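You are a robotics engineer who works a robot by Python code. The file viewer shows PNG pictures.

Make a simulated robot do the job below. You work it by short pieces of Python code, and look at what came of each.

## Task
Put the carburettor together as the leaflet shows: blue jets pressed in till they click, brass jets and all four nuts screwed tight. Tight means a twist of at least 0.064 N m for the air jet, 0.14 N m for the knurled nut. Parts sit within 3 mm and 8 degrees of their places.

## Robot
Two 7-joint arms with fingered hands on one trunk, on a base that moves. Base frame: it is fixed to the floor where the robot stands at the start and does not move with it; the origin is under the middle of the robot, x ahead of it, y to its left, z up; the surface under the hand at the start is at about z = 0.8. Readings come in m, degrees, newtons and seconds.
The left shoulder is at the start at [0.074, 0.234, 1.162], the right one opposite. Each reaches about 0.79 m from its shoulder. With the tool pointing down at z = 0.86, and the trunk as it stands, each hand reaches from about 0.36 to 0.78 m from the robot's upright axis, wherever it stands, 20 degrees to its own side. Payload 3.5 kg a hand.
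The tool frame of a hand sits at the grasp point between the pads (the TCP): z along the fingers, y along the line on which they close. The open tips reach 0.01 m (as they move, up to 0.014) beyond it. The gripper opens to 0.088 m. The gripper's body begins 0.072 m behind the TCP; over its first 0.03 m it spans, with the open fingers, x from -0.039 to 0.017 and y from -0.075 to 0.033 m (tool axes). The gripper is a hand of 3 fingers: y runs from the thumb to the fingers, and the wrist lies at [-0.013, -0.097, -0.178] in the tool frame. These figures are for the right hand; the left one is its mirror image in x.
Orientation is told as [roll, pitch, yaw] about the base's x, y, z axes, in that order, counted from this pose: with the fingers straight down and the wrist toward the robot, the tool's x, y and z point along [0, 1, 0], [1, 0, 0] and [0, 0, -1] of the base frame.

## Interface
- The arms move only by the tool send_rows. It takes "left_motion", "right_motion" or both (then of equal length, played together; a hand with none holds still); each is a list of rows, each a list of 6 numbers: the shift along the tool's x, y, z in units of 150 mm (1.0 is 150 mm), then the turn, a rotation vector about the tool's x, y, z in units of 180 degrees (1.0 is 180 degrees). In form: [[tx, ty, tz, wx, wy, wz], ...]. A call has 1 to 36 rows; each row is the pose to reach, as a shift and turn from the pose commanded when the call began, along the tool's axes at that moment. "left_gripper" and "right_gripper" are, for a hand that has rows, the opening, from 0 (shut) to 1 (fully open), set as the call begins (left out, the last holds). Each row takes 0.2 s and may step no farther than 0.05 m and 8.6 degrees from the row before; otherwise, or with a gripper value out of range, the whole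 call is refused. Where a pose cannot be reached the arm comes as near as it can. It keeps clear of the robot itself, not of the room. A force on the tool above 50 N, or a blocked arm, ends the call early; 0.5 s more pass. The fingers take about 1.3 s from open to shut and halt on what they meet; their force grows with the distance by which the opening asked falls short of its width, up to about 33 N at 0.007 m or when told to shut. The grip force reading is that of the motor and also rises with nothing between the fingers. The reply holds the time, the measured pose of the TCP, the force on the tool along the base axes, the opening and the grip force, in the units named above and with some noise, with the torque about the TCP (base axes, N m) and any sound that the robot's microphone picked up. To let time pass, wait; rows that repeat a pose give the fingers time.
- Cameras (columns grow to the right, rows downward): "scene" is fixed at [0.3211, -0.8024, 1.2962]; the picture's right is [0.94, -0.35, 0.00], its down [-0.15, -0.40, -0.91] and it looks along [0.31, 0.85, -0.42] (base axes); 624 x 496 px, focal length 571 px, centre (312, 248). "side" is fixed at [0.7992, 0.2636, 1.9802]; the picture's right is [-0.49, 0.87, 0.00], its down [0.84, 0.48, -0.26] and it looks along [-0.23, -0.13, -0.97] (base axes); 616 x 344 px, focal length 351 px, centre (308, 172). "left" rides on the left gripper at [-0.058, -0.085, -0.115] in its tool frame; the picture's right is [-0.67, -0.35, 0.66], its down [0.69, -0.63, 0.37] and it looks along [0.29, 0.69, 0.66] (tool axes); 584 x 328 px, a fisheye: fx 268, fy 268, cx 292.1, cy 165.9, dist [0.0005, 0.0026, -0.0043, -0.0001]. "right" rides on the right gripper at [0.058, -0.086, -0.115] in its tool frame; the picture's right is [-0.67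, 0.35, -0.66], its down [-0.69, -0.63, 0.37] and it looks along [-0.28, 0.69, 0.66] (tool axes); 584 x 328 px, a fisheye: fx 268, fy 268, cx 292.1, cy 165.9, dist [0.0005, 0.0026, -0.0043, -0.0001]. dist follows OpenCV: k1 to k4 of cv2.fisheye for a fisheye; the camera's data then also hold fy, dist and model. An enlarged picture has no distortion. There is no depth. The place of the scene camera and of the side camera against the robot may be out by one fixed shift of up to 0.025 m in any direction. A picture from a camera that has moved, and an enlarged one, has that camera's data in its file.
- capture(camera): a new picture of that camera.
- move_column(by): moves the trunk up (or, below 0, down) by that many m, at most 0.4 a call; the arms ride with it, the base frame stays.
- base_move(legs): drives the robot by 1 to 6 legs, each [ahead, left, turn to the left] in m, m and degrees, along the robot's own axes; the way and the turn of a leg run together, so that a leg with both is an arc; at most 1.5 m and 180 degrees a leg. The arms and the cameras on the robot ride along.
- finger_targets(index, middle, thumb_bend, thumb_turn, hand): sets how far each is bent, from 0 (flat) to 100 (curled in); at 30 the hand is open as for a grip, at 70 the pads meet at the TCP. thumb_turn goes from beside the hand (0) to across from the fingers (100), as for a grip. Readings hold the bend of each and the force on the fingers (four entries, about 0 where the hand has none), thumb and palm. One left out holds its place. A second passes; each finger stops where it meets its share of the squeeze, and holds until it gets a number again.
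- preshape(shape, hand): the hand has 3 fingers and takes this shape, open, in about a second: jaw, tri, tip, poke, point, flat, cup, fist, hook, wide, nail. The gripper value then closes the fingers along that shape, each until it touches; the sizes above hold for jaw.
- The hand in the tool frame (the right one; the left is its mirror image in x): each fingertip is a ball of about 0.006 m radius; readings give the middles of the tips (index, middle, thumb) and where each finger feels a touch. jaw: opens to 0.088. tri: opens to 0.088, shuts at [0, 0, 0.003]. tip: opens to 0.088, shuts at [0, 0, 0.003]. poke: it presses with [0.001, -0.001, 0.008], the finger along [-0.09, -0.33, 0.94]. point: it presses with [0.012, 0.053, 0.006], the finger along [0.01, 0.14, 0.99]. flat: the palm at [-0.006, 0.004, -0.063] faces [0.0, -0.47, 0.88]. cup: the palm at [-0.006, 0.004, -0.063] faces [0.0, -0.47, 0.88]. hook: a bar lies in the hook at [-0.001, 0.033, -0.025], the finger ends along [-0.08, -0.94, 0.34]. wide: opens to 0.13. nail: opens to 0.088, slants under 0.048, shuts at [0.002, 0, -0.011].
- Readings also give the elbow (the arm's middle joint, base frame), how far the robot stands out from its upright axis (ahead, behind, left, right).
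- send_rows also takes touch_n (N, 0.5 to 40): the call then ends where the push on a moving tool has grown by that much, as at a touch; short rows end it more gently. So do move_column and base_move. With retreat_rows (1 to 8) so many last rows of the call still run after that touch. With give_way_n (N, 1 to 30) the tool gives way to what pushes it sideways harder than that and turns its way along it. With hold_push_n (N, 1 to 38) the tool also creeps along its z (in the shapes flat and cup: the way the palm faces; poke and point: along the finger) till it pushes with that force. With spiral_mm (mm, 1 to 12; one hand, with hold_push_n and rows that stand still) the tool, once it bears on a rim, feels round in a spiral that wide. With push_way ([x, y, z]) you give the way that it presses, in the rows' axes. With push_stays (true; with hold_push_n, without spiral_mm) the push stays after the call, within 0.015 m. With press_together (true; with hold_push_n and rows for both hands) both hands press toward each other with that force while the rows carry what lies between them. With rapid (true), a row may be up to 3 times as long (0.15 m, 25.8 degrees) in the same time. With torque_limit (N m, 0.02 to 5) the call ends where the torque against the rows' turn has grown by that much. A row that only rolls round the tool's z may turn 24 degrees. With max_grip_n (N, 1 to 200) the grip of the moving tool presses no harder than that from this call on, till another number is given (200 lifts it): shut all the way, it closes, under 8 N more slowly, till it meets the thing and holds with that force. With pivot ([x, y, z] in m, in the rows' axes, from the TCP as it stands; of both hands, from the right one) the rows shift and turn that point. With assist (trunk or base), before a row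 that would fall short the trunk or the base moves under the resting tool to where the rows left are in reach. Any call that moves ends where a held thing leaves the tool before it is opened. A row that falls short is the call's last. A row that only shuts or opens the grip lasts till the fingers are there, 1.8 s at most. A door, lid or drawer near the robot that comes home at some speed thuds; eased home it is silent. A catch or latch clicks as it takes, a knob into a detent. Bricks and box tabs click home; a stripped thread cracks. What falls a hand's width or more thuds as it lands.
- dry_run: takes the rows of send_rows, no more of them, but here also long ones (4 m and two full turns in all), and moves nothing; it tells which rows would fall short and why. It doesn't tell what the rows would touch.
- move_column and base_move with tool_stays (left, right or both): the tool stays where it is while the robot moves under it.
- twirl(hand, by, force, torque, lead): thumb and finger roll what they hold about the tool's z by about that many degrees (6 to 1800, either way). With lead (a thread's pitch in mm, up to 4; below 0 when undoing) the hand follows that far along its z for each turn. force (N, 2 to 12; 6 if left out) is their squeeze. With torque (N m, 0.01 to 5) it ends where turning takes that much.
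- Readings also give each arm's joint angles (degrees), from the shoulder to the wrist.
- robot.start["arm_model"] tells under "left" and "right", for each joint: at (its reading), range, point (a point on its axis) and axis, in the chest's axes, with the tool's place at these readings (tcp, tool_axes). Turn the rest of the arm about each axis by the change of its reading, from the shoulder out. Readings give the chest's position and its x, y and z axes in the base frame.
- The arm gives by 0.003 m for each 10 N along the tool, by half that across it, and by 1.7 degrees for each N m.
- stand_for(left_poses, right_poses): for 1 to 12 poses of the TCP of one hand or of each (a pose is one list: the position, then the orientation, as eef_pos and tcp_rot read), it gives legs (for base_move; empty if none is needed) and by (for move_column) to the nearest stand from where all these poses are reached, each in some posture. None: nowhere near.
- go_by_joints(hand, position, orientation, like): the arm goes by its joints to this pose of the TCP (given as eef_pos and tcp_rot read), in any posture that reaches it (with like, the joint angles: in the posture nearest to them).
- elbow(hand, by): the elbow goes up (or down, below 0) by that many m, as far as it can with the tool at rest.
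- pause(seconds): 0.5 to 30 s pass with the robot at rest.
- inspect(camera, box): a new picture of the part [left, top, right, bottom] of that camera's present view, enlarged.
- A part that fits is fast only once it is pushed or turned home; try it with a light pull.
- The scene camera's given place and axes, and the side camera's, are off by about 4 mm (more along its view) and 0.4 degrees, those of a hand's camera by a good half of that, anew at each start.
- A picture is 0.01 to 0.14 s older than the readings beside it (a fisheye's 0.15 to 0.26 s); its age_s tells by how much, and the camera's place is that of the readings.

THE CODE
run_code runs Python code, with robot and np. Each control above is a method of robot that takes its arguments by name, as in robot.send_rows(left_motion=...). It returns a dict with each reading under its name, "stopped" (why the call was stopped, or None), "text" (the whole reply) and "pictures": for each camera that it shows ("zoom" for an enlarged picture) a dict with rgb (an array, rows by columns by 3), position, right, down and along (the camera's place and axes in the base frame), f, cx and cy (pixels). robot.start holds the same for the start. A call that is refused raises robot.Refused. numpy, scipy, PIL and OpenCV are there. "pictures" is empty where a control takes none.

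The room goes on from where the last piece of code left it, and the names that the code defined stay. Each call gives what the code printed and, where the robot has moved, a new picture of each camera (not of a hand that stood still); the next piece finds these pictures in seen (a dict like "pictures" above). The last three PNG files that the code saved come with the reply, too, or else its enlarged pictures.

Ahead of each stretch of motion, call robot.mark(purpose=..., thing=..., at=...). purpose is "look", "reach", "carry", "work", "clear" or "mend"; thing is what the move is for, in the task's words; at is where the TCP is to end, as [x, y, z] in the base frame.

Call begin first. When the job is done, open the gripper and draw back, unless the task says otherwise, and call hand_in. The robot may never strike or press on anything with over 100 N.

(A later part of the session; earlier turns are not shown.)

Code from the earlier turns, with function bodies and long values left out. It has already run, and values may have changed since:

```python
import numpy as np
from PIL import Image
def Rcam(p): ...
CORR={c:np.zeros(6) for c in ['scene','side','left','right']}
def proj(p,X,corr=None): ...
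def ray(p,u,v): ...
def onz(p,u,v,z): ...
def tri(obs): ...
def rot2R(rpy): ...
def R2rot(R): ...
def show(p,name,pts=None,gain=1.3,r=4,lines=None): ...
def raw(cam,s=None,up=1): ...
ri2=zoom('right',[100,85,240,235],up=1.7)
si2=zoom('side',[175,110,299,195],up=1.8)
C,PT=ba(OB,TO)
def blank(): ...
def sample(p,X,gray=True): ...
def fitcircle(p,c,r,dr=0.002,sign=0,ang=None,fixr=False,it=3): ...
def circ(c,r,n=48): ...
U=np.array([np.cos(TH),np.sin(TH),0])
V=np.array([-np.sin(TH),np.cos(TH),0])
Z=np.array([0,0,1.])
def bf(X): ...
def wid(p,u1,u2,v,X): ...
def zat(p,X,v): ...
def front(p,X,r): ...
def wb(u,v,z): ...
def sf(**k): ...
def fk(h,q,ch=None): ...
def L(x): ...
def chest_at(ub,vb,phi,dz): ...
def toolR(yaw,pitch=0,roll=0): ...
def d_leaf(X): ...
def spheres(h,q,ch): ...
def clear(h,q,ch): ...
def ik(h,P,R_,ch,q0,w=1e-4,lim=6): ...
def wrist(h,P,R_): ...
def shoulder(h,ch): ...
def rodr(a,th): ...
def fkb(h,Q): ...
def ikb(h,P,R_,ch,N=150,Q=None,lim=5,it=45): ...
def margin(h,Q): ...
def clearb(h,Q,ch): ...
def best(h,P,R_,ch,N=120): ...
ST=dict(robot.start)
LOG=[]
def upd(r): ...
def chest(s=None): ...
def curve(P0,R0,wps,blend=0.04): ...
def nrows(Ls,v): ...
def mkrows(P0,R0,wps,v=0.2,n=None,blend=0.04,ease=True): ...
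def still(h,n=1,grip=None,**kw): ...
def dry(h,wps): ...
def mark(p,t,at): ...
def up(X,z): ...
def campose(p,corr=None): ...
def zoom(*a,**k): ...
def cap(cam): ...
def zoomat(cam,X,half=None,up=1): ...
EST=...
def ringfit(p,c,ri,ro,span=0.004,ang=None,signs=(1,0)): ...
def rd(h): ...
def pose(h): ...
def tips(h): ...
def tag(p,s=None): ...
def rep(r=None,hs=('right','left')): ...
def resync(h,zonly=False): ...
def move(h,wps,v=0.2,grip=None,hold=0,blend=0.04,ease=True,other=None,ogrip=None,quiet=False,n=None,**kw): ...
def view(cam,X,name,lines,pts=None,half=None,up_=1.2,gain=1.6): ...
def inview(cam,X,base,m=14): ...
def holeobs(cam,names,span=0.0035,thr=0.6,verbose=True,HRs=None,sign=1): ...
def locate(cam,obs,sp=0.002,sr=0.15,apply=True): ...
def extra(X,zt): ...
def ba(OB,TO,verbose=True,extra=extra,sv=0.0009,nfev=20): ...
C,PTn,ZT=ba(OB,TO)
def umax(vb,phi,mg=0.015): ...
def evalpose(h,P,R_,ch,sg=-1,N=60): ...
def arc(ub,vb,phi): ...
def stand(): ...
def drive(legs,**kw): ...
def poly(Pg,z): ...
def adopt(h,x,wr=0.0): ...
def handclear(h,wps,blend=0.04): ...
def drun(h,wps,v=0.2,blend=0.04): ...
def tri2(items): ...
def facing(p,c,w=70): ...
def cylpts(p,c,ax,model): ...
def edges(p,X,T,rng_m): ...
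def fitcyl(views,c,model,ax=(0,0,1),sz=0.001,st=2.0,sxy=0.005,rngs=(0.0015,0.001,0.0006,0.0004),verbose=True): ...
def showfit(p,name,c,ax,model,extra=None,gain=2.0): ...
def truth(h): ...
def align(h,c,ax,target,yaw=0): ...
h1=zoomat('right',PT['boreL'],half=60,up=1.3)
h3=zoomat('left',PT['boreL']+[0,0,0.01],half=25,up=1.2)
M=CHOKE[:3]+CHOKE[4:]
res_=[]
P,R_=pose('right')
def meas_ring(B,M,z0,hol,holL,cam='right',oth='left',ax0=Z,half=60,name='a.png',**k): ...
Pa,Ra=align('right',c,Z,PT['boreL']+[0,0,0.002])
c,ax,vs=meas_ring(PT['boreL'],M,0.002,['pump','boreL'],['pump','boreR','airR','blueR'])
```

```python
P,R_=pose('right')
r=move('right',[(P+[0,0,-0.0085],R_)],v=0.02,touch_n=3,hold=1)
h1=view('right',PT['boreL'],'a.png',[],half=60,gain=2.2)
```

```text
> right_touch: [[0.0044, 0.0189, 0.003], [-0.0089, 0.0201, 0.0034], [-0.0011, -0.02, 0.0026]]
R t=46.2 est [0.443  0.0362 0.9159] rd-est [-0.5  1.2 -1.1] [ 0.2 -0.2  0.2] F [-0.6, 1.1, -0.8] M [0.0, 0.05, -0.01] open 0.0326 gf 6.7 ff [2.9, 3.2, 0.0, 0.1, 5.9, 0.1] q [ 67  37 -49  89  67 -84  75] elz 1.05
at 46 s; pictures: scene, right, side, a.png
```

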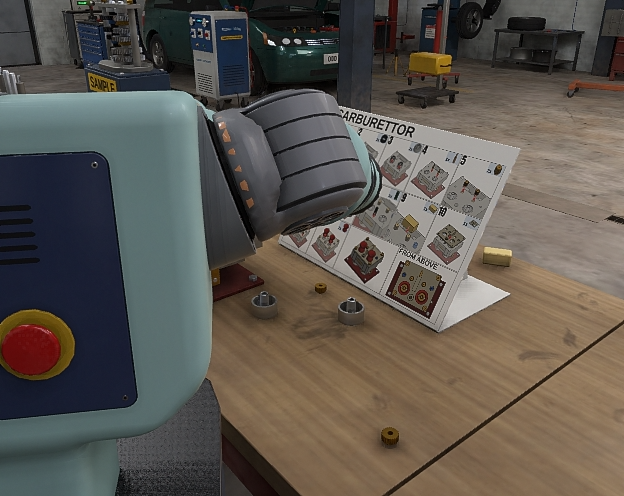

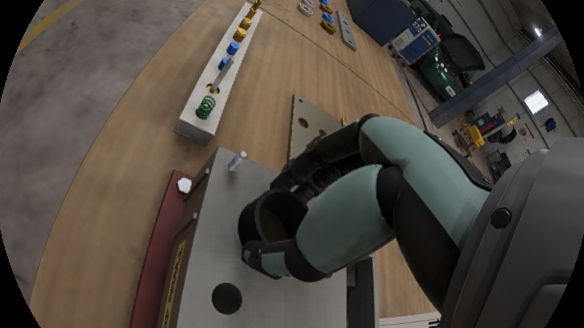

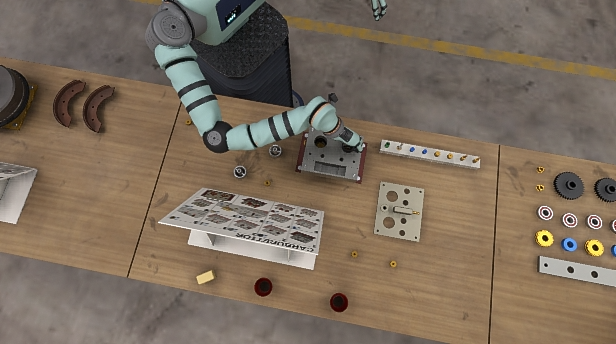

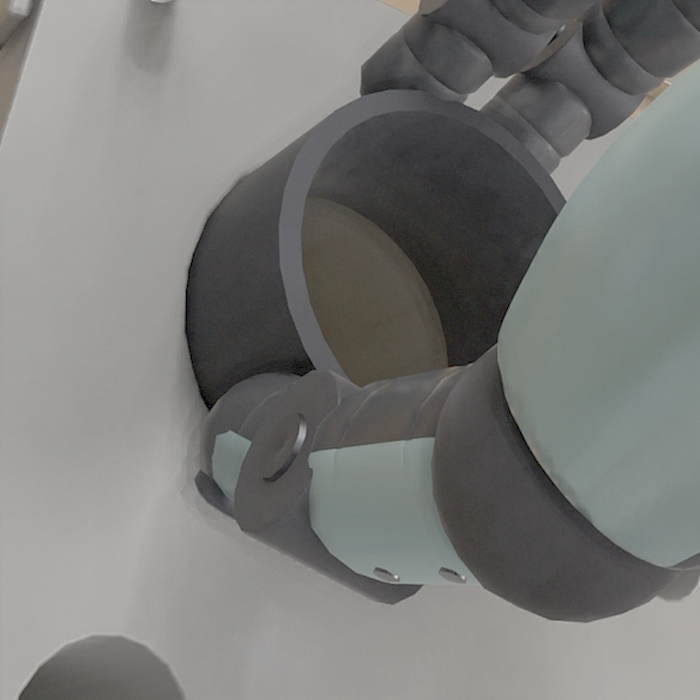

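```python
mark('clear','black choke ring in the left bore',pose('right')[0]+[0,0,0.05])
still('right',2,grip=0.058)
def ortho(p,c,half=0.03,n=400,gain=1.6):
    """top view in the bench frame: u up, v to the left"""
    g=np.linspace(half,-half,n); X=c+g[:,None,None]*U+g[None,:,None]*V
    return (255*(np.clip(sample(p,X,gray=False),0,255)/255)**(1/gain)).astype(np.uint8)
ims=[]
for k in ('venAt','venBt'):
    for p in (si2,ri2): ims.append(ortho(p,up(PT[k],0.820),0.026,330))
Image.fromarray(np.concatenate([np.concatenate(ims[:2],1),np.concatenate(ims[2:],1)],0)).save('a.png')
h1=view('right',PT['boreL'],'b.png',[],half=60,gain=2.2)
```

```text
> right_mean force: [-0.15, -0.03, -0.09]
R t=47.8 est [0.443  0.0362 0.9159] rd-est [-0.4  1.2 -0.9] [ 0.2 -0.2  0.2] F [-0.1, -0.4, -0.3] M [0.01, 0.01, -0.03] open 0.0583 gf 0.1 ff [0.1, 0.1, 0.1, 0.0, 0.1, 0.0] q [ 67  37 -49  89  67 -84  75] elz 1.05
at 48 s; pictures: scene, right, side, a.png, b.png
```

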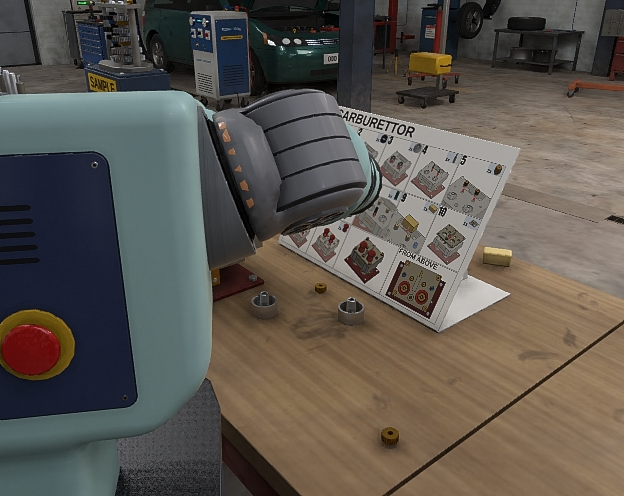

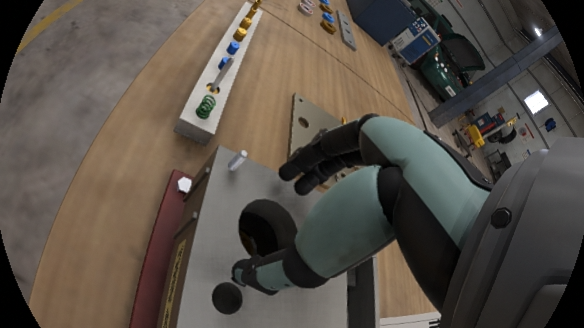

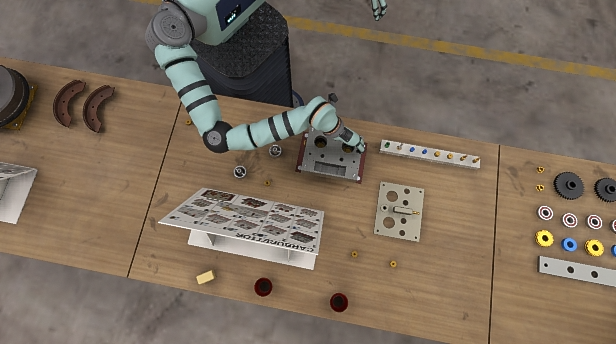

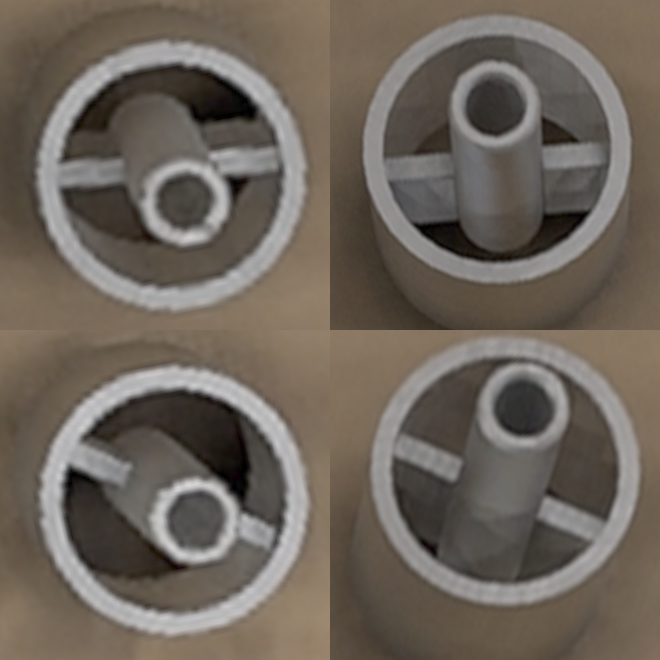

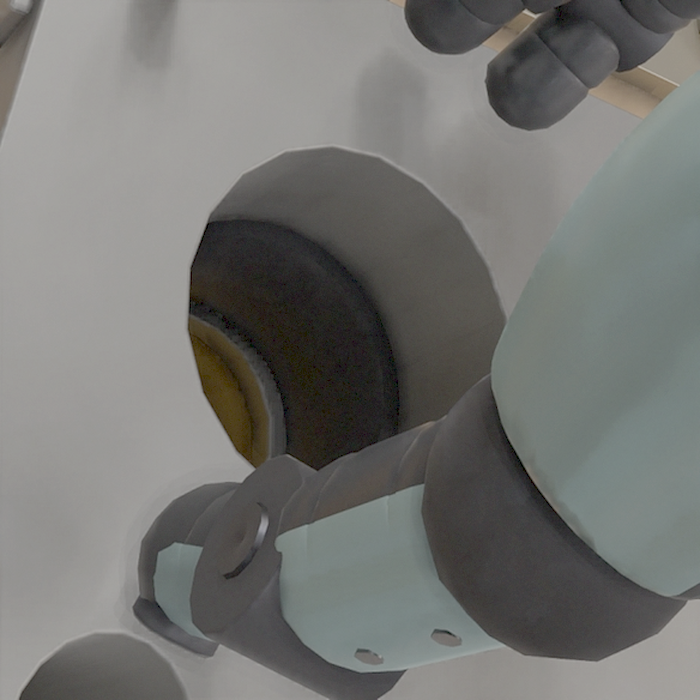

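```python
ZV=0.8245
for k in ('venAt','venBt'):
    p=zoomat('scene',PT[k]); c_,s=ringfit(p,up(PT[k],ZV),0.0177,0.0208,span=0.002,signs=(0,0)); print(k,bf(c_),s,fitcircle(p,c_,0.0208,dr=0.0008)[1:],fitcircle(p,c_,0.0177,dr=0.0008)[1:])
X=up(PT['venBt'],ZV); R1=toolR(47); G=up(X,0.8218)-R1@[-0.0015,0,0]
P,R_=pose('right')
wps=[(P+[0,0,0.05],R_,0.03),(wb(0.52,-0.19,0.965),toolR(58),0.08),(up(G,0.885),R1,0.035),(G,R1)]
drun('right',wps)
mark('reach','grey venturi (step 3)',G)
move('right',wps,v=0.2,grip=0.059,hold=2)
def gripcheck(h,X,ri,ro,name='a.png',signs=(0,0),span=0.005,half=62):
    pz=zoomat(h,X,half=half,up=1.2); c_,s_=ringfit(pz,X,ri,ro,span=span,signs=signs); P,R_=pose(h)
    print('score',s_,'part in tool',((c_-P)@R_*1000).round(1))
    show(pz,name,np.r_[[c_],tips(h)],lines=[circ(c_,r) for r in(ri,ro) if r],gain=1.6); return c_
c_=gripcheck('right',X,0.0177,0.0208)
```

```text
venAt [ 0.483  -0.204   0.8245] 1.51 (np.float64(0.020901277923694263), 7.097164023381168e-05) (np.float64(0.017873557548751966), 3.263774761075658e-05)
venBt [ 0.5787 -0.3061  0.8245] 1.54 (np.float64(0.020882884498934398), 7.490196390822108e-05) (np.float64(0.01790096650535029), 5.7208379765603945e-05)
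15 rows: every row is in reach
leaflet clearance 0.04 at [ 0.577 -0.305  0.822] part 0 wrist-shoulder 0.257 0.457
  > right_mean force: [-0.05, 0.3, 0.19]
R t=52.0 est [ 0.5769 -0.3053  0.8218] rd-est [-1.6  3.3 -0.4] [-0.  -0.1  0.2] F [0.6, -1.1, 0.4] M [0.0, 0.01, 0.02] open 0.0586 gf 0.1 ff [0.0, 0.0, 0.0, 0.1, 0.0, 0.1] q [ 14  90 -39 133  43 -67 104] elz 1.12
score 1.18 part in tool [-3.8  0.9 -2.7]
at 52 s; pictures: scene, right, side, a.png
```

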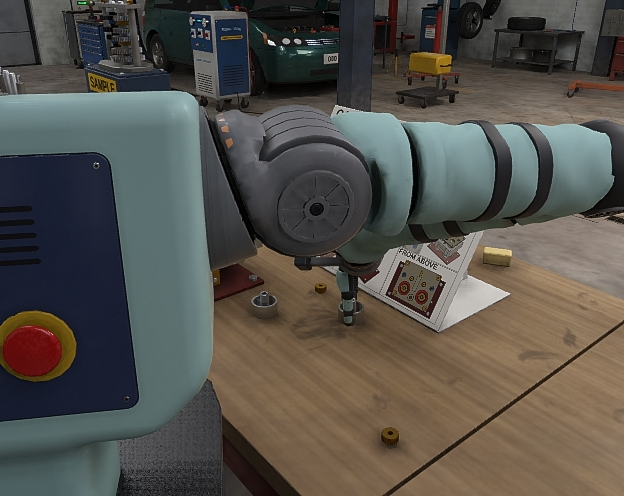

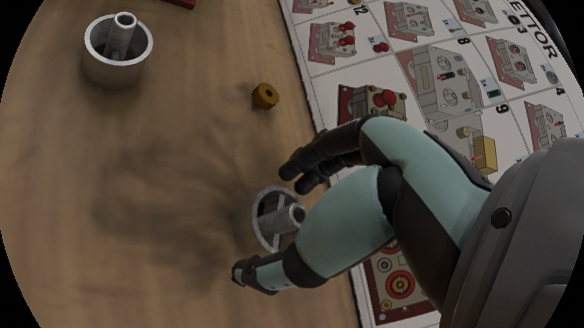

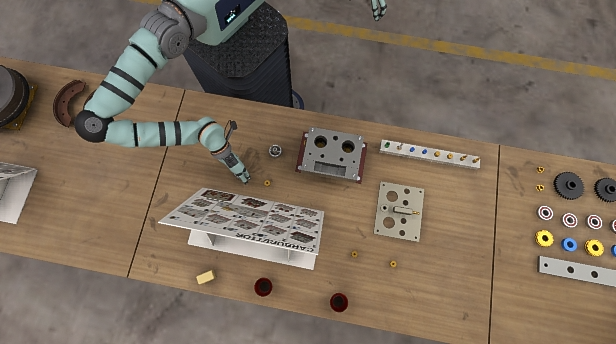

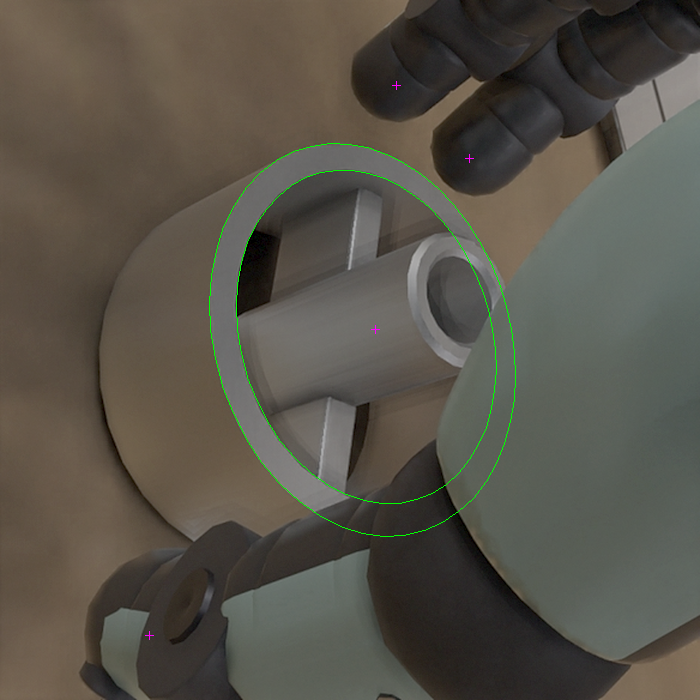

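```python
def centre_and_grip(h,X,c_,want,g=7,shift_min=0.0008):
    P,R_=pose(h); EST[h]=(P+(X-c_)*[1,1,0],R_)
    G=up(X,P[2])-R_@np.array(want)*[1,1,0]
    if np.linalg.norm(G-pose(h)[0])>shift_min: move(h,[(G,R_)],v=0.03,n=1,quiet=True)
    return still(h,1,grip=0,max_grip_n=g)
centre_and_grip('right',X,c_,[-0.0015,0,0])
c_=gripcheck('right',X,0.0179,0.02085,span=0.003); off=(c_-pose('right')[0])@R1
OFF=np.array([off[0],off[1],0.018])
R2=toolR(70); G=up(PT['boreL'],ZT+0.004)-R2@OFF
P,R_=pose('right')
wps=[(up(P,0.885),R_,0.035),(wb(0.51,-0.17,0.97),toolR(60),0.07),(up(G,0.968),R2,0.035),(G,R2)]
drun('right',wps)
mark('carry','grey venturi into the left bore',G+[0,0,-0.011])
move('right',wps,v=0.2,hold=2)
VEN=[('c',.02085,.0207,0),('c',.0179,.0207,0),('c',.02085,0,1),('s',.02085,.001,.02),('c',.0047,.0349,0),('s',.0068,.022,.033)]
c,ax,vs=meas_ring(PT['boreL'],VEN,0.004,['pump','boreL'],['pump','boreR','airR','blueR'])
```

```text
> right_mean force: [-0.16, -0.08, 0.35]
  > right_touch: [[0.0047, 0.0192, 0.0033], [-0.0068, 0.02, 0.0036], [0.001, -0.0213, 0.0023]]
R t=54.4 est [ 0.5769 -0.3053  0.8218] rd-est [ 0.2  1.5 -0.1] [-0.  -0.1  0.1] F [0.6, 0.9, 0.6] M [-0.02, -0.01, 0.01] open 0.0369 gf 5.0 ff [2.3, 1.3, 0.0, 0.0, 3.4, 0.0] q [ 14  90 -39 133  43 -66 104] elz 1.13
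score 1.16 part in tool [-2.3 -0.8 -2.7]
14 rows: every row is in reach
leaflet clearance 0.04 at [ 0.577 -0.305  0.822] part 0 wrist-shoulder 0.258 0.464
  > right_mean force: [0.15, 0.08, -1.06]
  > right_touch: [[0.002, 0.0194, 0.0044], [-0.0078, 0.0204, 0.0027], [-0.0003, -0.0209, 0.0031]]
R t=58.4 est [0.4472 0.0366 0.9236] rd-est [ 1.1  2.2 -0.5] [-0.1 -0.2  0.1] F [0.2, 0.8, -1.3] M [-0.01, 0.0, 0.02] open 0.0341 gf 6.8 ff [4.2, 2.7, 0.0, 0.0, 6.4, 0.0] q [ 70  36 -51  88  69 -91  76] elz 1.06
  locate right dpos(bench) [0.87 1.08 0.41] drot [ 0.01  0.   -0.03] res mm 0.11
  locate left dpos(bench) [-2.18  0.29 -0.11] drot [ 0.04 -0.21 -0.1 ] res mm 0.29
   score 331 part-hole mm [1.1  1.94 3.03] tilt [ 2.6 -0.8]
   score 307 part-hole mm [1.57 2.31 2.37] tilt [ 2.3 -0.8]
   score 268 part-hole mm [1.65 2.35 2.61] tilt [ 0.8 -2.1]
at 58 s; pictures: scene, right, side, a.png
```

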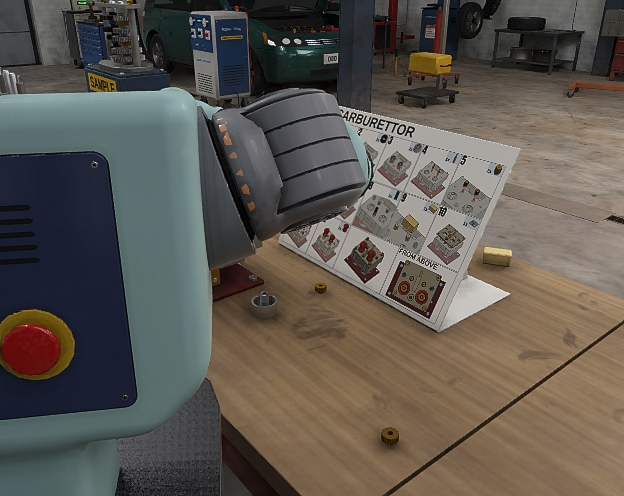

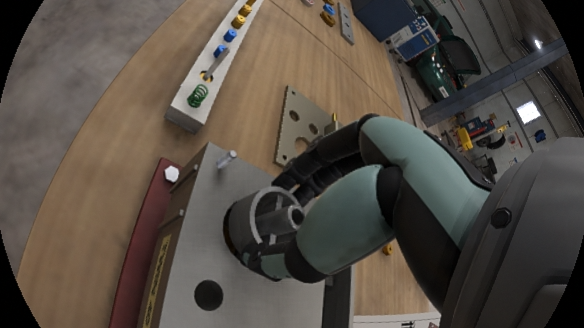

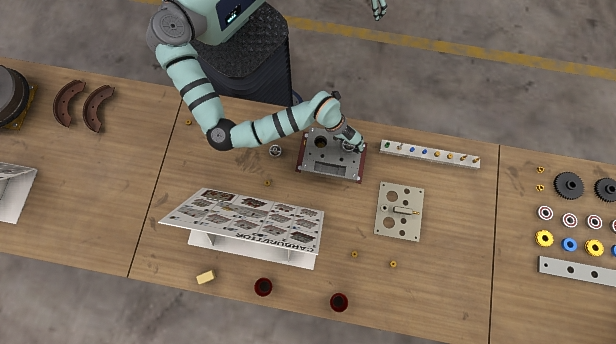

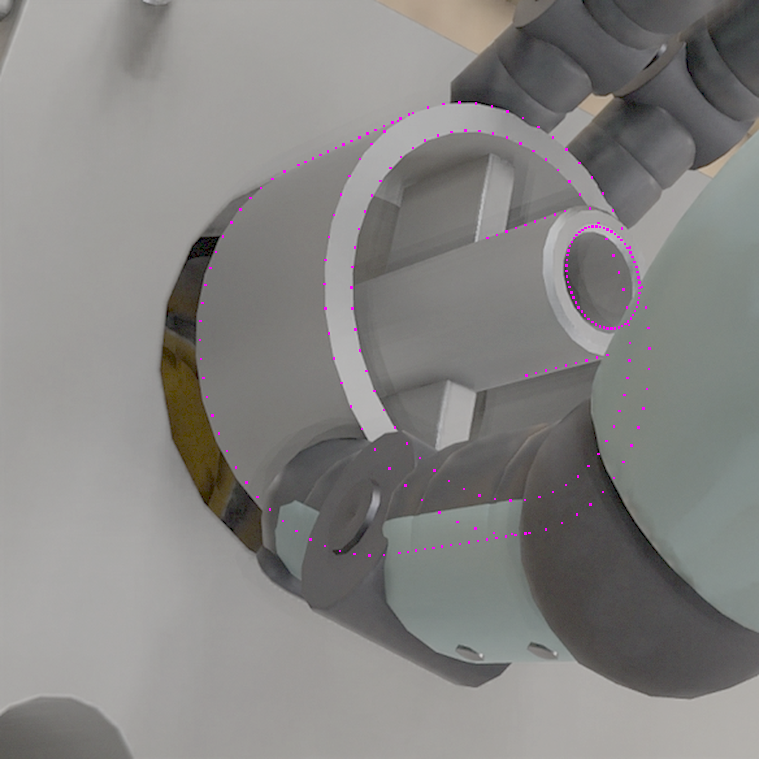

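```python
def shift_to(h,c,target,hold=2,quiet=True):
    Pa,Ra=align(h,c,Z,target); return move(h,[(Pa,Ra)],v=0.02,n=1,hold=hold,quiet=quiet)
shift_to('right',c,PT['boreL']+[0,0,0.0025]-0.00015*U)
c,ax,vs=meas_ring(PT['boreL'],VEN,0.0025,['pump','boreL'],['pump','boreR','airR','blueR'],ax0=ax)
e=(c-PT['boreL'])
if np.linalg.norm(e[:2])<0.00055:
    P,R_=pose('right'); r=move('right',[(P+[0,0,-e[2]-0.0075],R_)],v=0.02,touch_n=3,hold=1)
    h1=view('right',PT['boreL'],'b.png',[],half=60,gain=1.8)
```

```text
locate right dpos(bench) [ 0.95 -1.31 -0.46] drot [ 0. -0. -0.] res mm 0.01
  locate left dpos(bench) [-2.2   0.35 -0.13] drot [ 0.04 -0.22 -0.09] res mm 0.3
   score 332 part-hole mm [ 1.3  -0.88  1.65] tilt [ 2.2 -1. ]
   score 332 part-hole mm [ 1.18 -0.85  1.34] tilt [ 2.7 -0.9]
   score 315 part-hole mm [ 1.22 -0.83  1.36] tilt [ 2.6 -1.1]
at 59 s; pictures: scene, side, a.png
```

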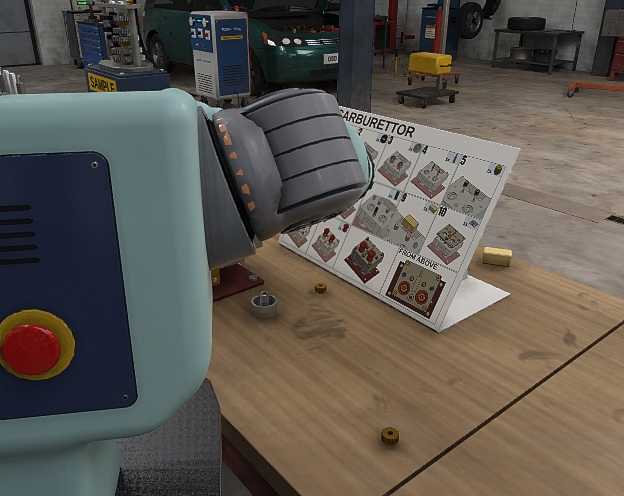

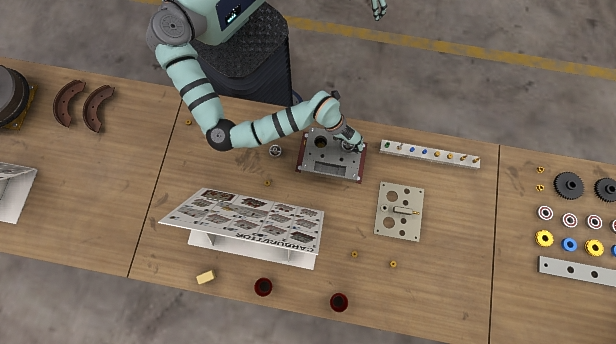

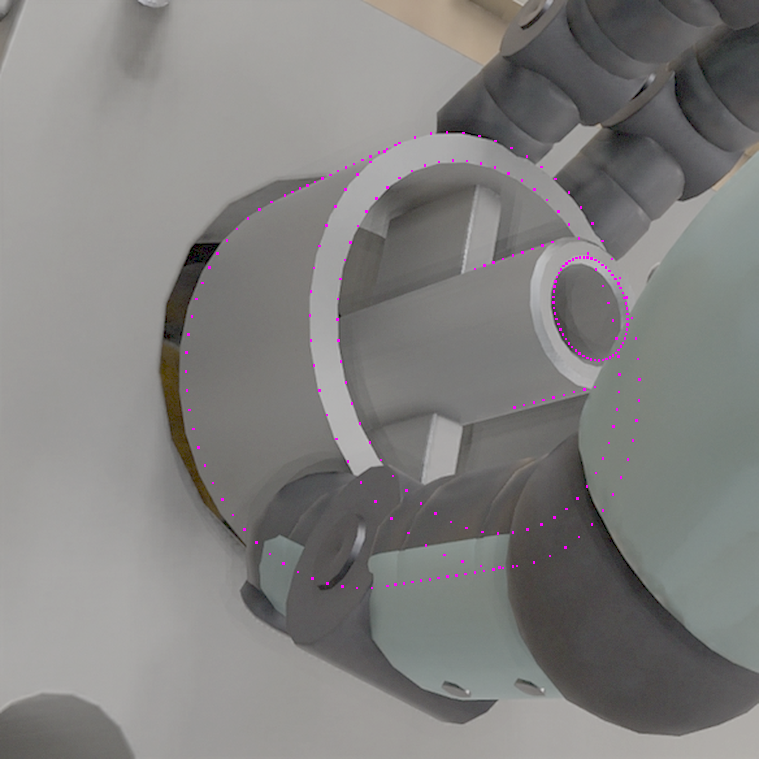

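```python
chf=chest(LOG[-1]); prev=None
for l in LOG:
    if l['time']<40: continue
    q=np.array(l['right_joint angles']); p_=bf(fk('right',q,chf)[0]); x=CORR.get(('right',round(l['time'],2)))
    print(l['time'],q,(p_*1000).round(1),(bf(l['right_eef_pos'])*1000).round(1),l['chest position'],'loc',None if x is None else (bf(x[3:])*1000).round(1))
blank()
```

```text
40.7 [ 70.9  36.  -51.3  87.7  69.1 -90.4  76. ] [443.9  37.7 928.3] [444.5  39.9 926.6] [0.2192, -0.3859, 1.1481] loc [-2.3  2.2 -0.2]
41.5 [ 71.7  35.6 -52.2  87.4  69.9 -93.   76.5] [444.7  34.5 926.9] [446.6  35.8 925.4] [0.2191, -0.3859, 1.1481] loc None
42.8 [ 71.2  35.4 -52.4  87.3  69.2 -92.5  76.4] [444.3  34.2 921.6] [446.1  37.2 919.7] [0.2195, -0.3859, 1.148] loc [ 1.2 -1.5  0.5]
44.1 [ 67.6  37.8 -48.7  90.1  68.5 -85.1  75. ] [442.3  34.4 926.7] [444.3  37.2 924.7] [0.2193, -0.386, 1.1481] loc [ 1.2 -1.2  0.6]
44.8 [ 67.7  37.5 -48.8  89.8  68.3 -85.   75. ] [441.1  35.8 926.1] [442.   37.7 923.6] [0.2192, -0.3859, 1.1481] loc [ 0.1  0.5 -0. ]
46.2 [ 66.9  37.2 -49.1  89.4  67.1 -83.9  74.6] [441.6  35.8 917.4] [442.5  37.4 914.8] [0.2192, -0.3859, 1.1481] loc None
47.8 [ 66.9  37.2 -49.1  89.4  67.1 -83.9  74.6] [441.6  35.8 917.4] [442.6  37.4 915. ] [0.2192, -0.386, 1.1481] loc None
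52.0 [ 14.2  89.5 -38.8 133.3  42.9 -67.2 103.8] [ 573.4 -304.3  822.9] [ 575.3 -302.   821.4] [0.2201, -0.3875, 1.1483] loc None
52.7 [ 14.1  89.8 -38.8 132.9  42.8 -66.4 103.5] [ 575.8 -304.8  822.4] [ 577.  -303.6  821.5] [0.2201, -0.3875, 1.1483] loc None
54.4 [ 14.   89.9 -38.8 133.   42.8 -66.4 103.5] [ 575.5 -305.7  822.3] [ 577.1 -303.8  821.7] [0.2202, -0.3875, 1.1483] loc None
58.4 [ 70.2  36.2 -50.9  88.   68.9 -90.7  75.7] [446.9  34.8 925.3] [448.4  38.9 923.1] [0.22, -0.3866, 1.1473] loc [0.9 1.1 0.4]
59.1 [ 70.   36.3 -51.   88.5  68.8 -90.9  76.1] [445.8  33.2 924.2] [447.   34.7 921.6] [0.22, -0.3867, 1.1473] loc [ 1.  -1.3 -0.5]
at 59 s; pictures: z.png
```

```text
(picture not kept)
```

```python
def shift_to(h,c,target,hold=2,quiet=True,n=3,k=1.0):
    Pa,Ra=align(h,c,Z,target); P=pose(h)[0]; return move(h,[(P+(Pa-P)*k,Ra)],v=0.02,n=n,hold=hold,quiet=quiet)
shift_to('right',c,PT['boreL']+[0,0,0.0018]-0.00015*U)
c,ax,vs=meas_ring(PT['boreL'],VEN,0.0018,['pump','boreL'],['pump','boreR','airR','blueR'],ax0=ax)
e=(c-PT['boreL'])
if np.linalg.norm(e[:2])<0.00065:
    P,R_=pose('right'); r=move('right',[(P+[0,0,-e[2]-0.0075],R_)],v=0.015,touch_n=3,hold=1)
    h1=view('right',PT['boreL'],'a.png',[],half=60,gain=1.8)
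```

```text
locate right dpos(bench) [-0.14 -0.16  0.38] drot [ 0.01  0.   -0.02] res mm 0.09
  locate left dpos(bench) [-2.21  0.37 -0.13] drot [ 0.03 -0.21 -0.09] res mm 0.31
   score 311 part-hole mm [-0.64 -0.13  1.83] tilt [ 2.8 -0.9]
   score 311 part-hole mm [-0.63 -0.31  2.44] tilt [ 2.2 -0.9]
   score 309 part-hole mm [-0.33 -0.1   1.99] tilt [ 2.2 -0.7]
at 60 s; pictures: scene, side, a.png
```

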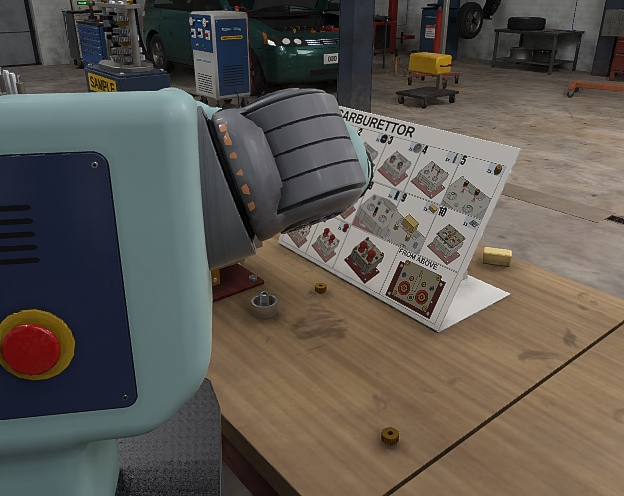

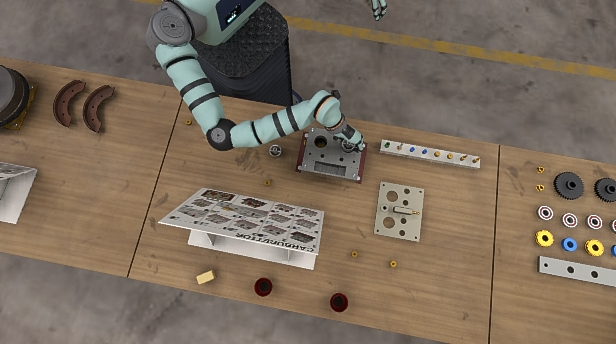

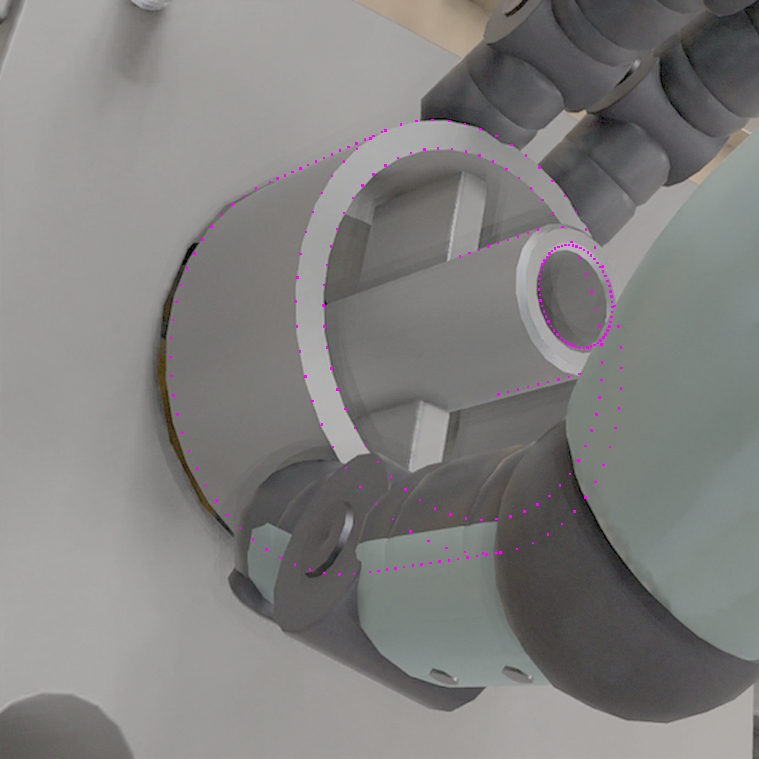

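```python
EST['right']=(truth('right'),pose('right')[1]); P,R_=pose('right')
r=move('right',[(P+0.0003*U+[0,0,-0.001],R_,0.0005),(P+0.0003*U+[0,0,-0.009],R_)],v=0.015,touch_n=3,hold=1)
h1=view('right',PT['boreL'],'a.png',[],half=60,gain=1.8)
```

```text
STOPPED: stopped in row 4 (right hand): the force on the tool changed by as much as was asked; the commanded pose now lies on the row's line, as far along as the tool got
  > right_touch: [[0.0035, 0.0191, 0.004], [-0.0083, 0.0208, 0.0028], [0.0004, -0.021, 0.003]]
  > stopped in row 4 (right hand): the force on the tool changed by as much as was asked; the commanded pose now lies on the row's line, as far along as the tool got
R t=61.5 est [0.4465 0.0352 0.9196] rd-est [0.2 1.5 0. ] [-0.2 -0.2  0.1] F [0.0, 1.1, 0.2] M [-0.01, 0.0, 0.0] open 0.0339 gf 7.0 ff [4.8, 3.3, 0.1, 0.0, 6.4, 0.0] q [ 70  36 -51  88  68 -91  76] elz 1.06
at 62 s; pictures: scene, right, side, a.png
```

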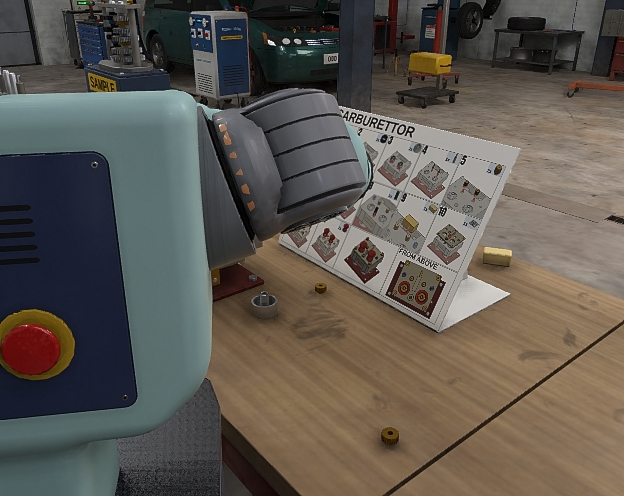

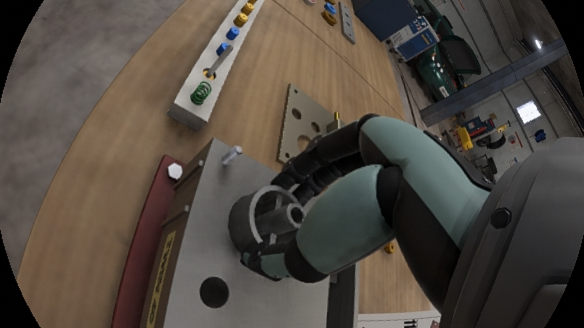

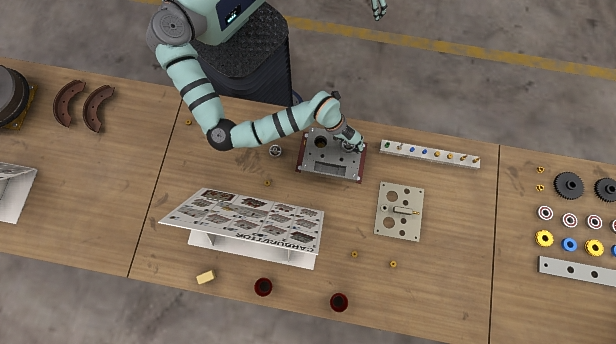

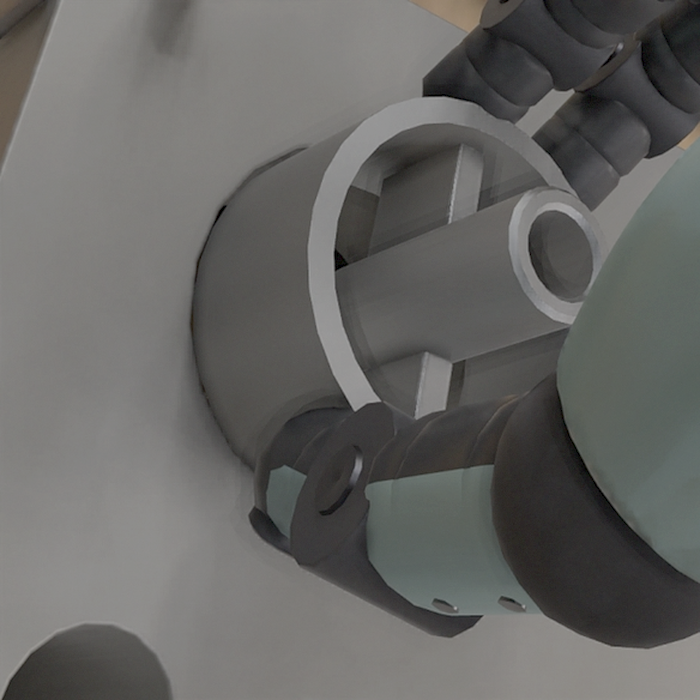

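```python
c,ax,vs=meas_ring(PT['boreL'],VEN,-0.0005,['pump','boreL'],['pump','boreR','airR','blueR'],ax0=ax)
showfit(vs[0],'a.png',c,ax,VEN,[circ(PT['boreL'],.02145)],1.8); showfit(vs[1],'b.png',c,ax,VEN,[circ(PT['boreL'],.02145)],1.8)
```

```text
locate right dpos(bench) [0.08 0.35 1.48] drot [ 0.01  0.   -0.02] res mm 0.08
  locate left dpos(bench) [-2.33  0.51 -0.29] drot [ 0.03 -0.22 -0.08] res mm 0.31
   score 337 part-hole mm [-0.01  0.05 -0.1 ] tilt [ 1.2 -0. ]
   score 317 part-hole mm [-0.68  0.29 -1.36] tilt [3.8 0.3]
   score 306 part-hole mm [ 0.08  0.51 -0.59] tilt [ 1.6 -0.5]
at 62 s; pictures: a.png, b.png
```

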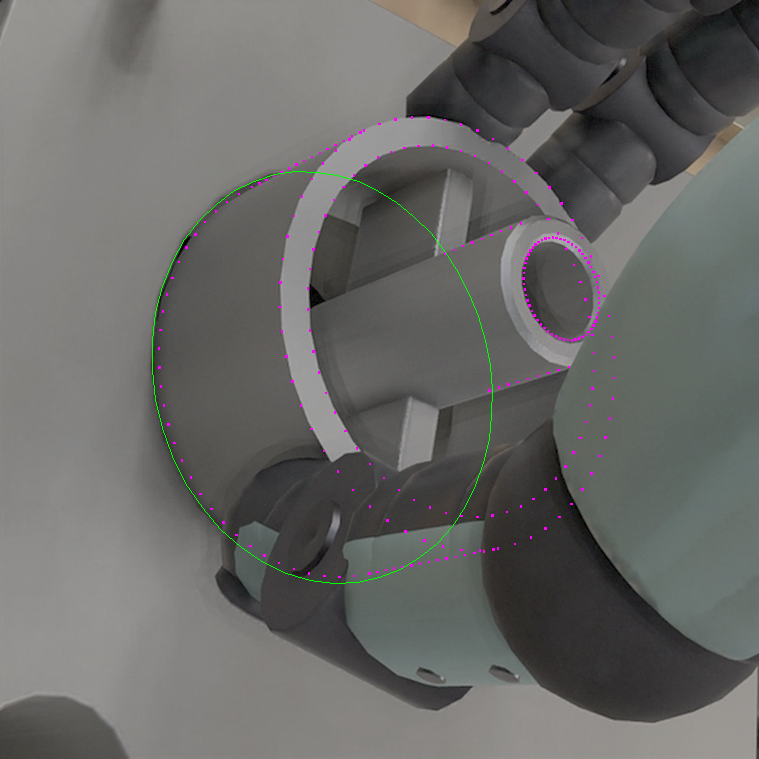

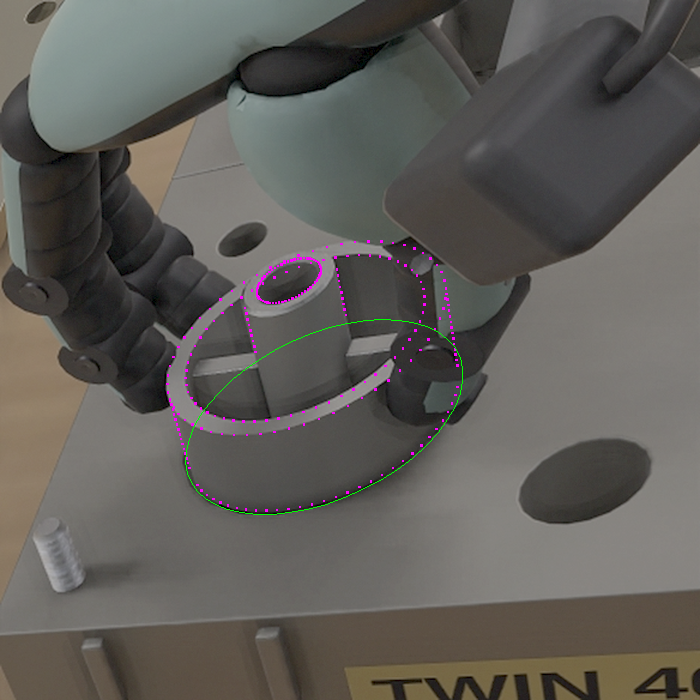

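```python
EST['right']=(truth('right'),pose('right')[1]); P,R_=pose('right')
d=-0.0005*U+0.0004*V
move('right',[(P+d+[0,0,0.0003],R_)],n=2,quiet=True)
r=move('right',[(P+d+[0,0,-0.007],R_)],v=0.012,touch_n=3,hold=1)
h1=view('right',PT['boreL'],'a.png',[],half=60,gain=1.8)
```

```text
STOPPED: stopped in row 4 (right hand): the force on the tool changed by as much as was asked; the commanded pose now lies on the row's line, as far along as the tool got
  > right_touch: [[0.0041, 0.0192, 0.0042], [-0.0083, 0.0203, 0.0036], [-0.0003, -0.021, 0.003]]
  > stopped in row 4 (right hand): the force on the tool changed by as much as was asked; the commanded pose now lies on the row's line, as far along as the tool got
R t=63.7 est [0.4461 0.0359 0.9193] rd-est [0.7 0.7 0. ] [-0.1 -0.2  0.1] F [0.3, 0.3, 0.1] M [0.01, 0.0, -0.03] open 0.0343 gf 7.3 ff [4.3, 3.7, 0.1, 0.0, 6.7, 0.0] q [ 70  36 -51  88  68 -90  76] elz 1.06
at 64 s; pictures: scene, side, a.png
```

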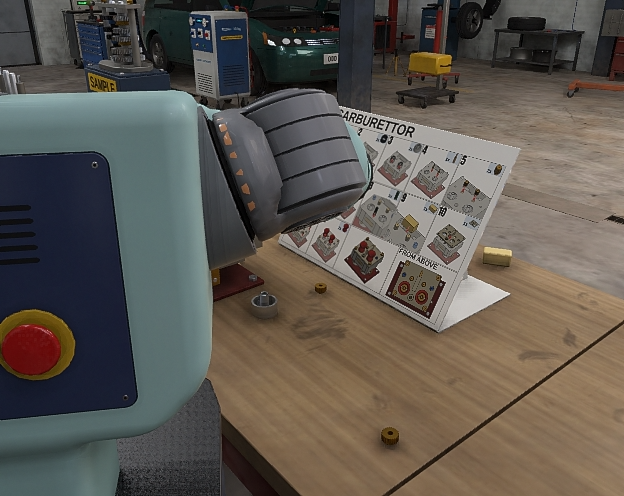

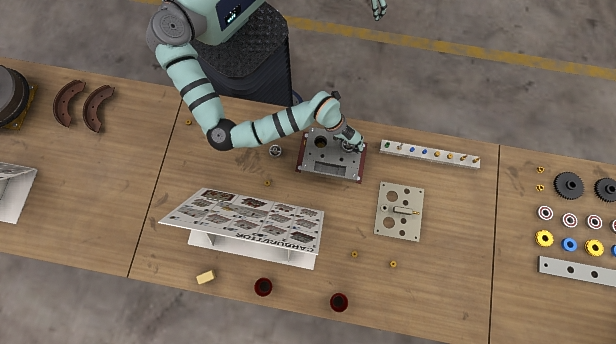

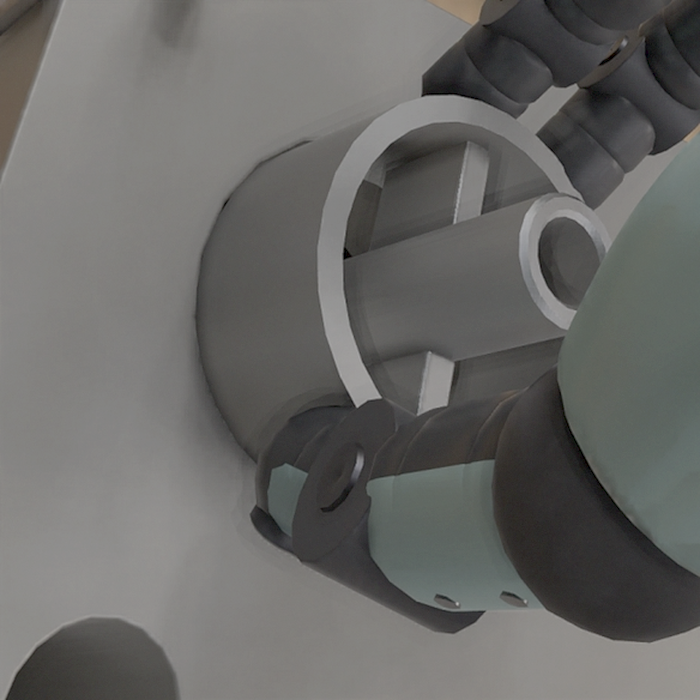

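```python
c,ax,vs=meas_ring(PT['boreL'],VEN,-0.0005,['pump','boreL'],['pump','boreR','airR','blueR'],ax0=ax)
a=zoomat('right',PT['boreL']+0.016*(-0.9*U+0.1*V),half=34,up=1.4); show(a,'a.png',gain=2.0)
b=zoomat('left',PT['boreL']+[0,0,0.006],half=17,up=1.4); show(b,'b.png',gain=2.2)
s_=zoomat('side',PT['boreL'],half=26,up=1.4); show(s_,'c.png',gain=1.4)
```

```text
locate right dpos(bench) [ 0.33 -0.42  1.17] drot [ 0.    0.   -0.01] res mm 0.03
  locate left dpos(bench) [-2.08  0.22 -0.2 ] drot [ 0.04 -0.21 -0.08] res mm 0.3
   score 318 part-hole mm [-0.02  0.37 -0.93] tilt [ 3.2 -1.9]
   score 315 part-hole mm [ 0.04  0.44 -1.1 ] tilt [ 3.2 -1.8]
   score 298 part-hole mm [-0.25  0.4  -1.15] tilt [ 3.8 -1.9]
at 64 s; pictures: a.png, b.png, c.png
```

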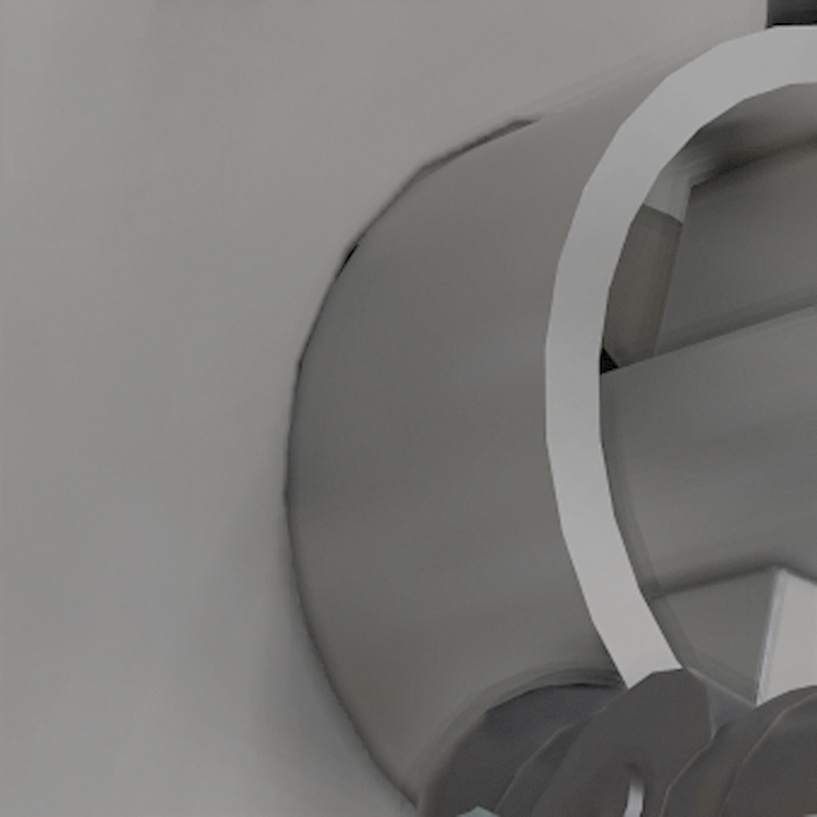

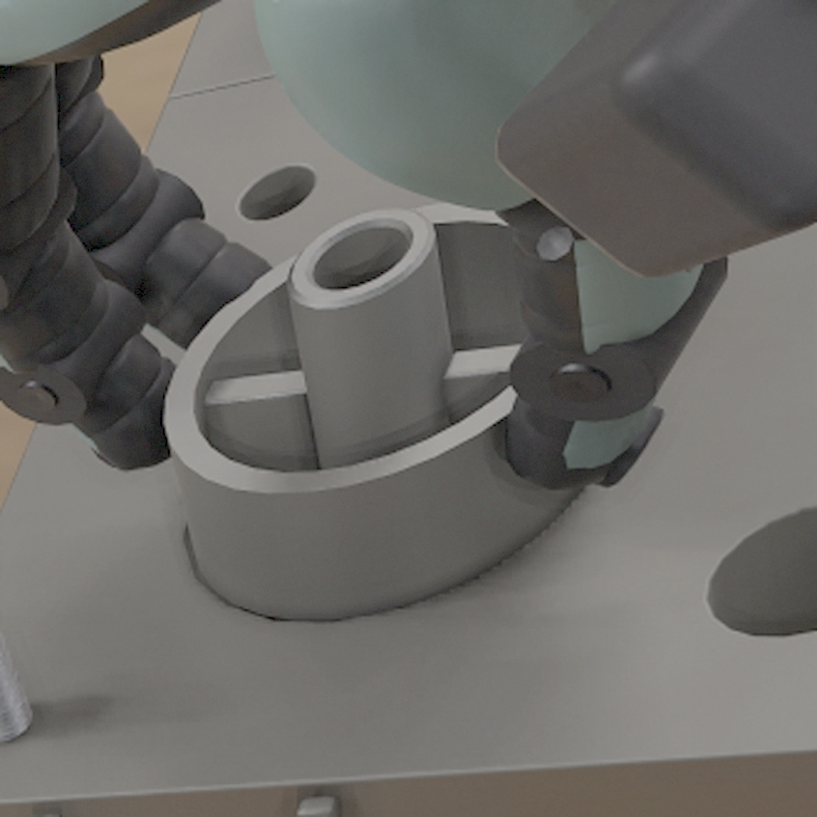

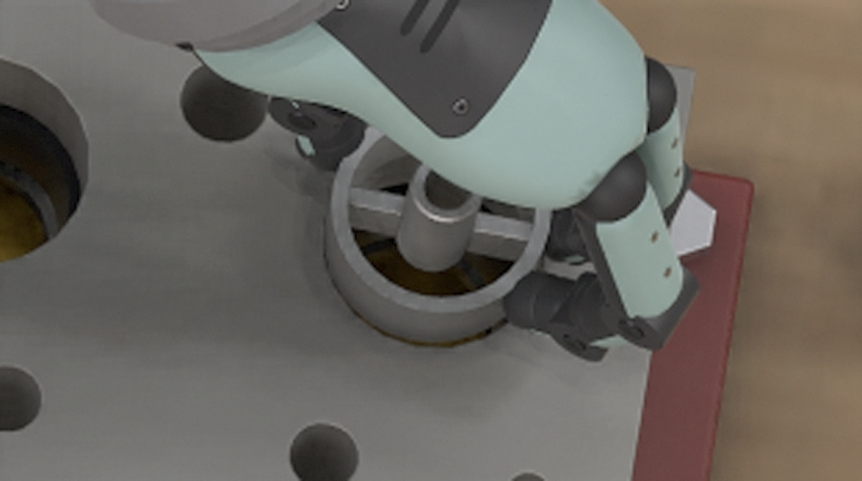

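```python
EST['right']=(truth('right'),pose('right')[1]); P,R_=pose('right'); z0=ST['right_eef_pos'][2]
d=0.0009*U+0.0001*V
rows=[L(np.r_[R_.T@(d*f)/0.15,0,0,0]) for f in (0.25,0.5,0.75,1,1,1)]
r=upd(robot.send_rows(right_motion=rows,hold_push_n=2)); EST['right']=(P+d+[0,0,ST['right_eef_pos'][2]-z0],R_); rep(r,('right',))
h1=view('right',PT['boreL'],'a.png',[],half=60,gain=1.8)
```

```text
> right_mean force: [1.26, 1.03, 0.63]
  > right_touch: [[0.004, 0.0183, 0.0037], [-0.0087, 0.0204, 0.003], [0.0005, -0.0213, 0.0032]]
R t=65.1 est [0.4473 0.0356 0.9204] rd-est [-0.3  0.8 -1.2] [ 0.1 -0.2  0.2] F [1.5, 1.2, 0.7] M [0.01, 0.01, 0.03] open 0.0343 gf 6.7 ff [4.5, 3.5, 0.0, 0.1, 6.3, 0.0] q [ 70  36 -51  88  68 -90  76] elz 1.06
at 65 s; pictures: scene, side, a.png
```

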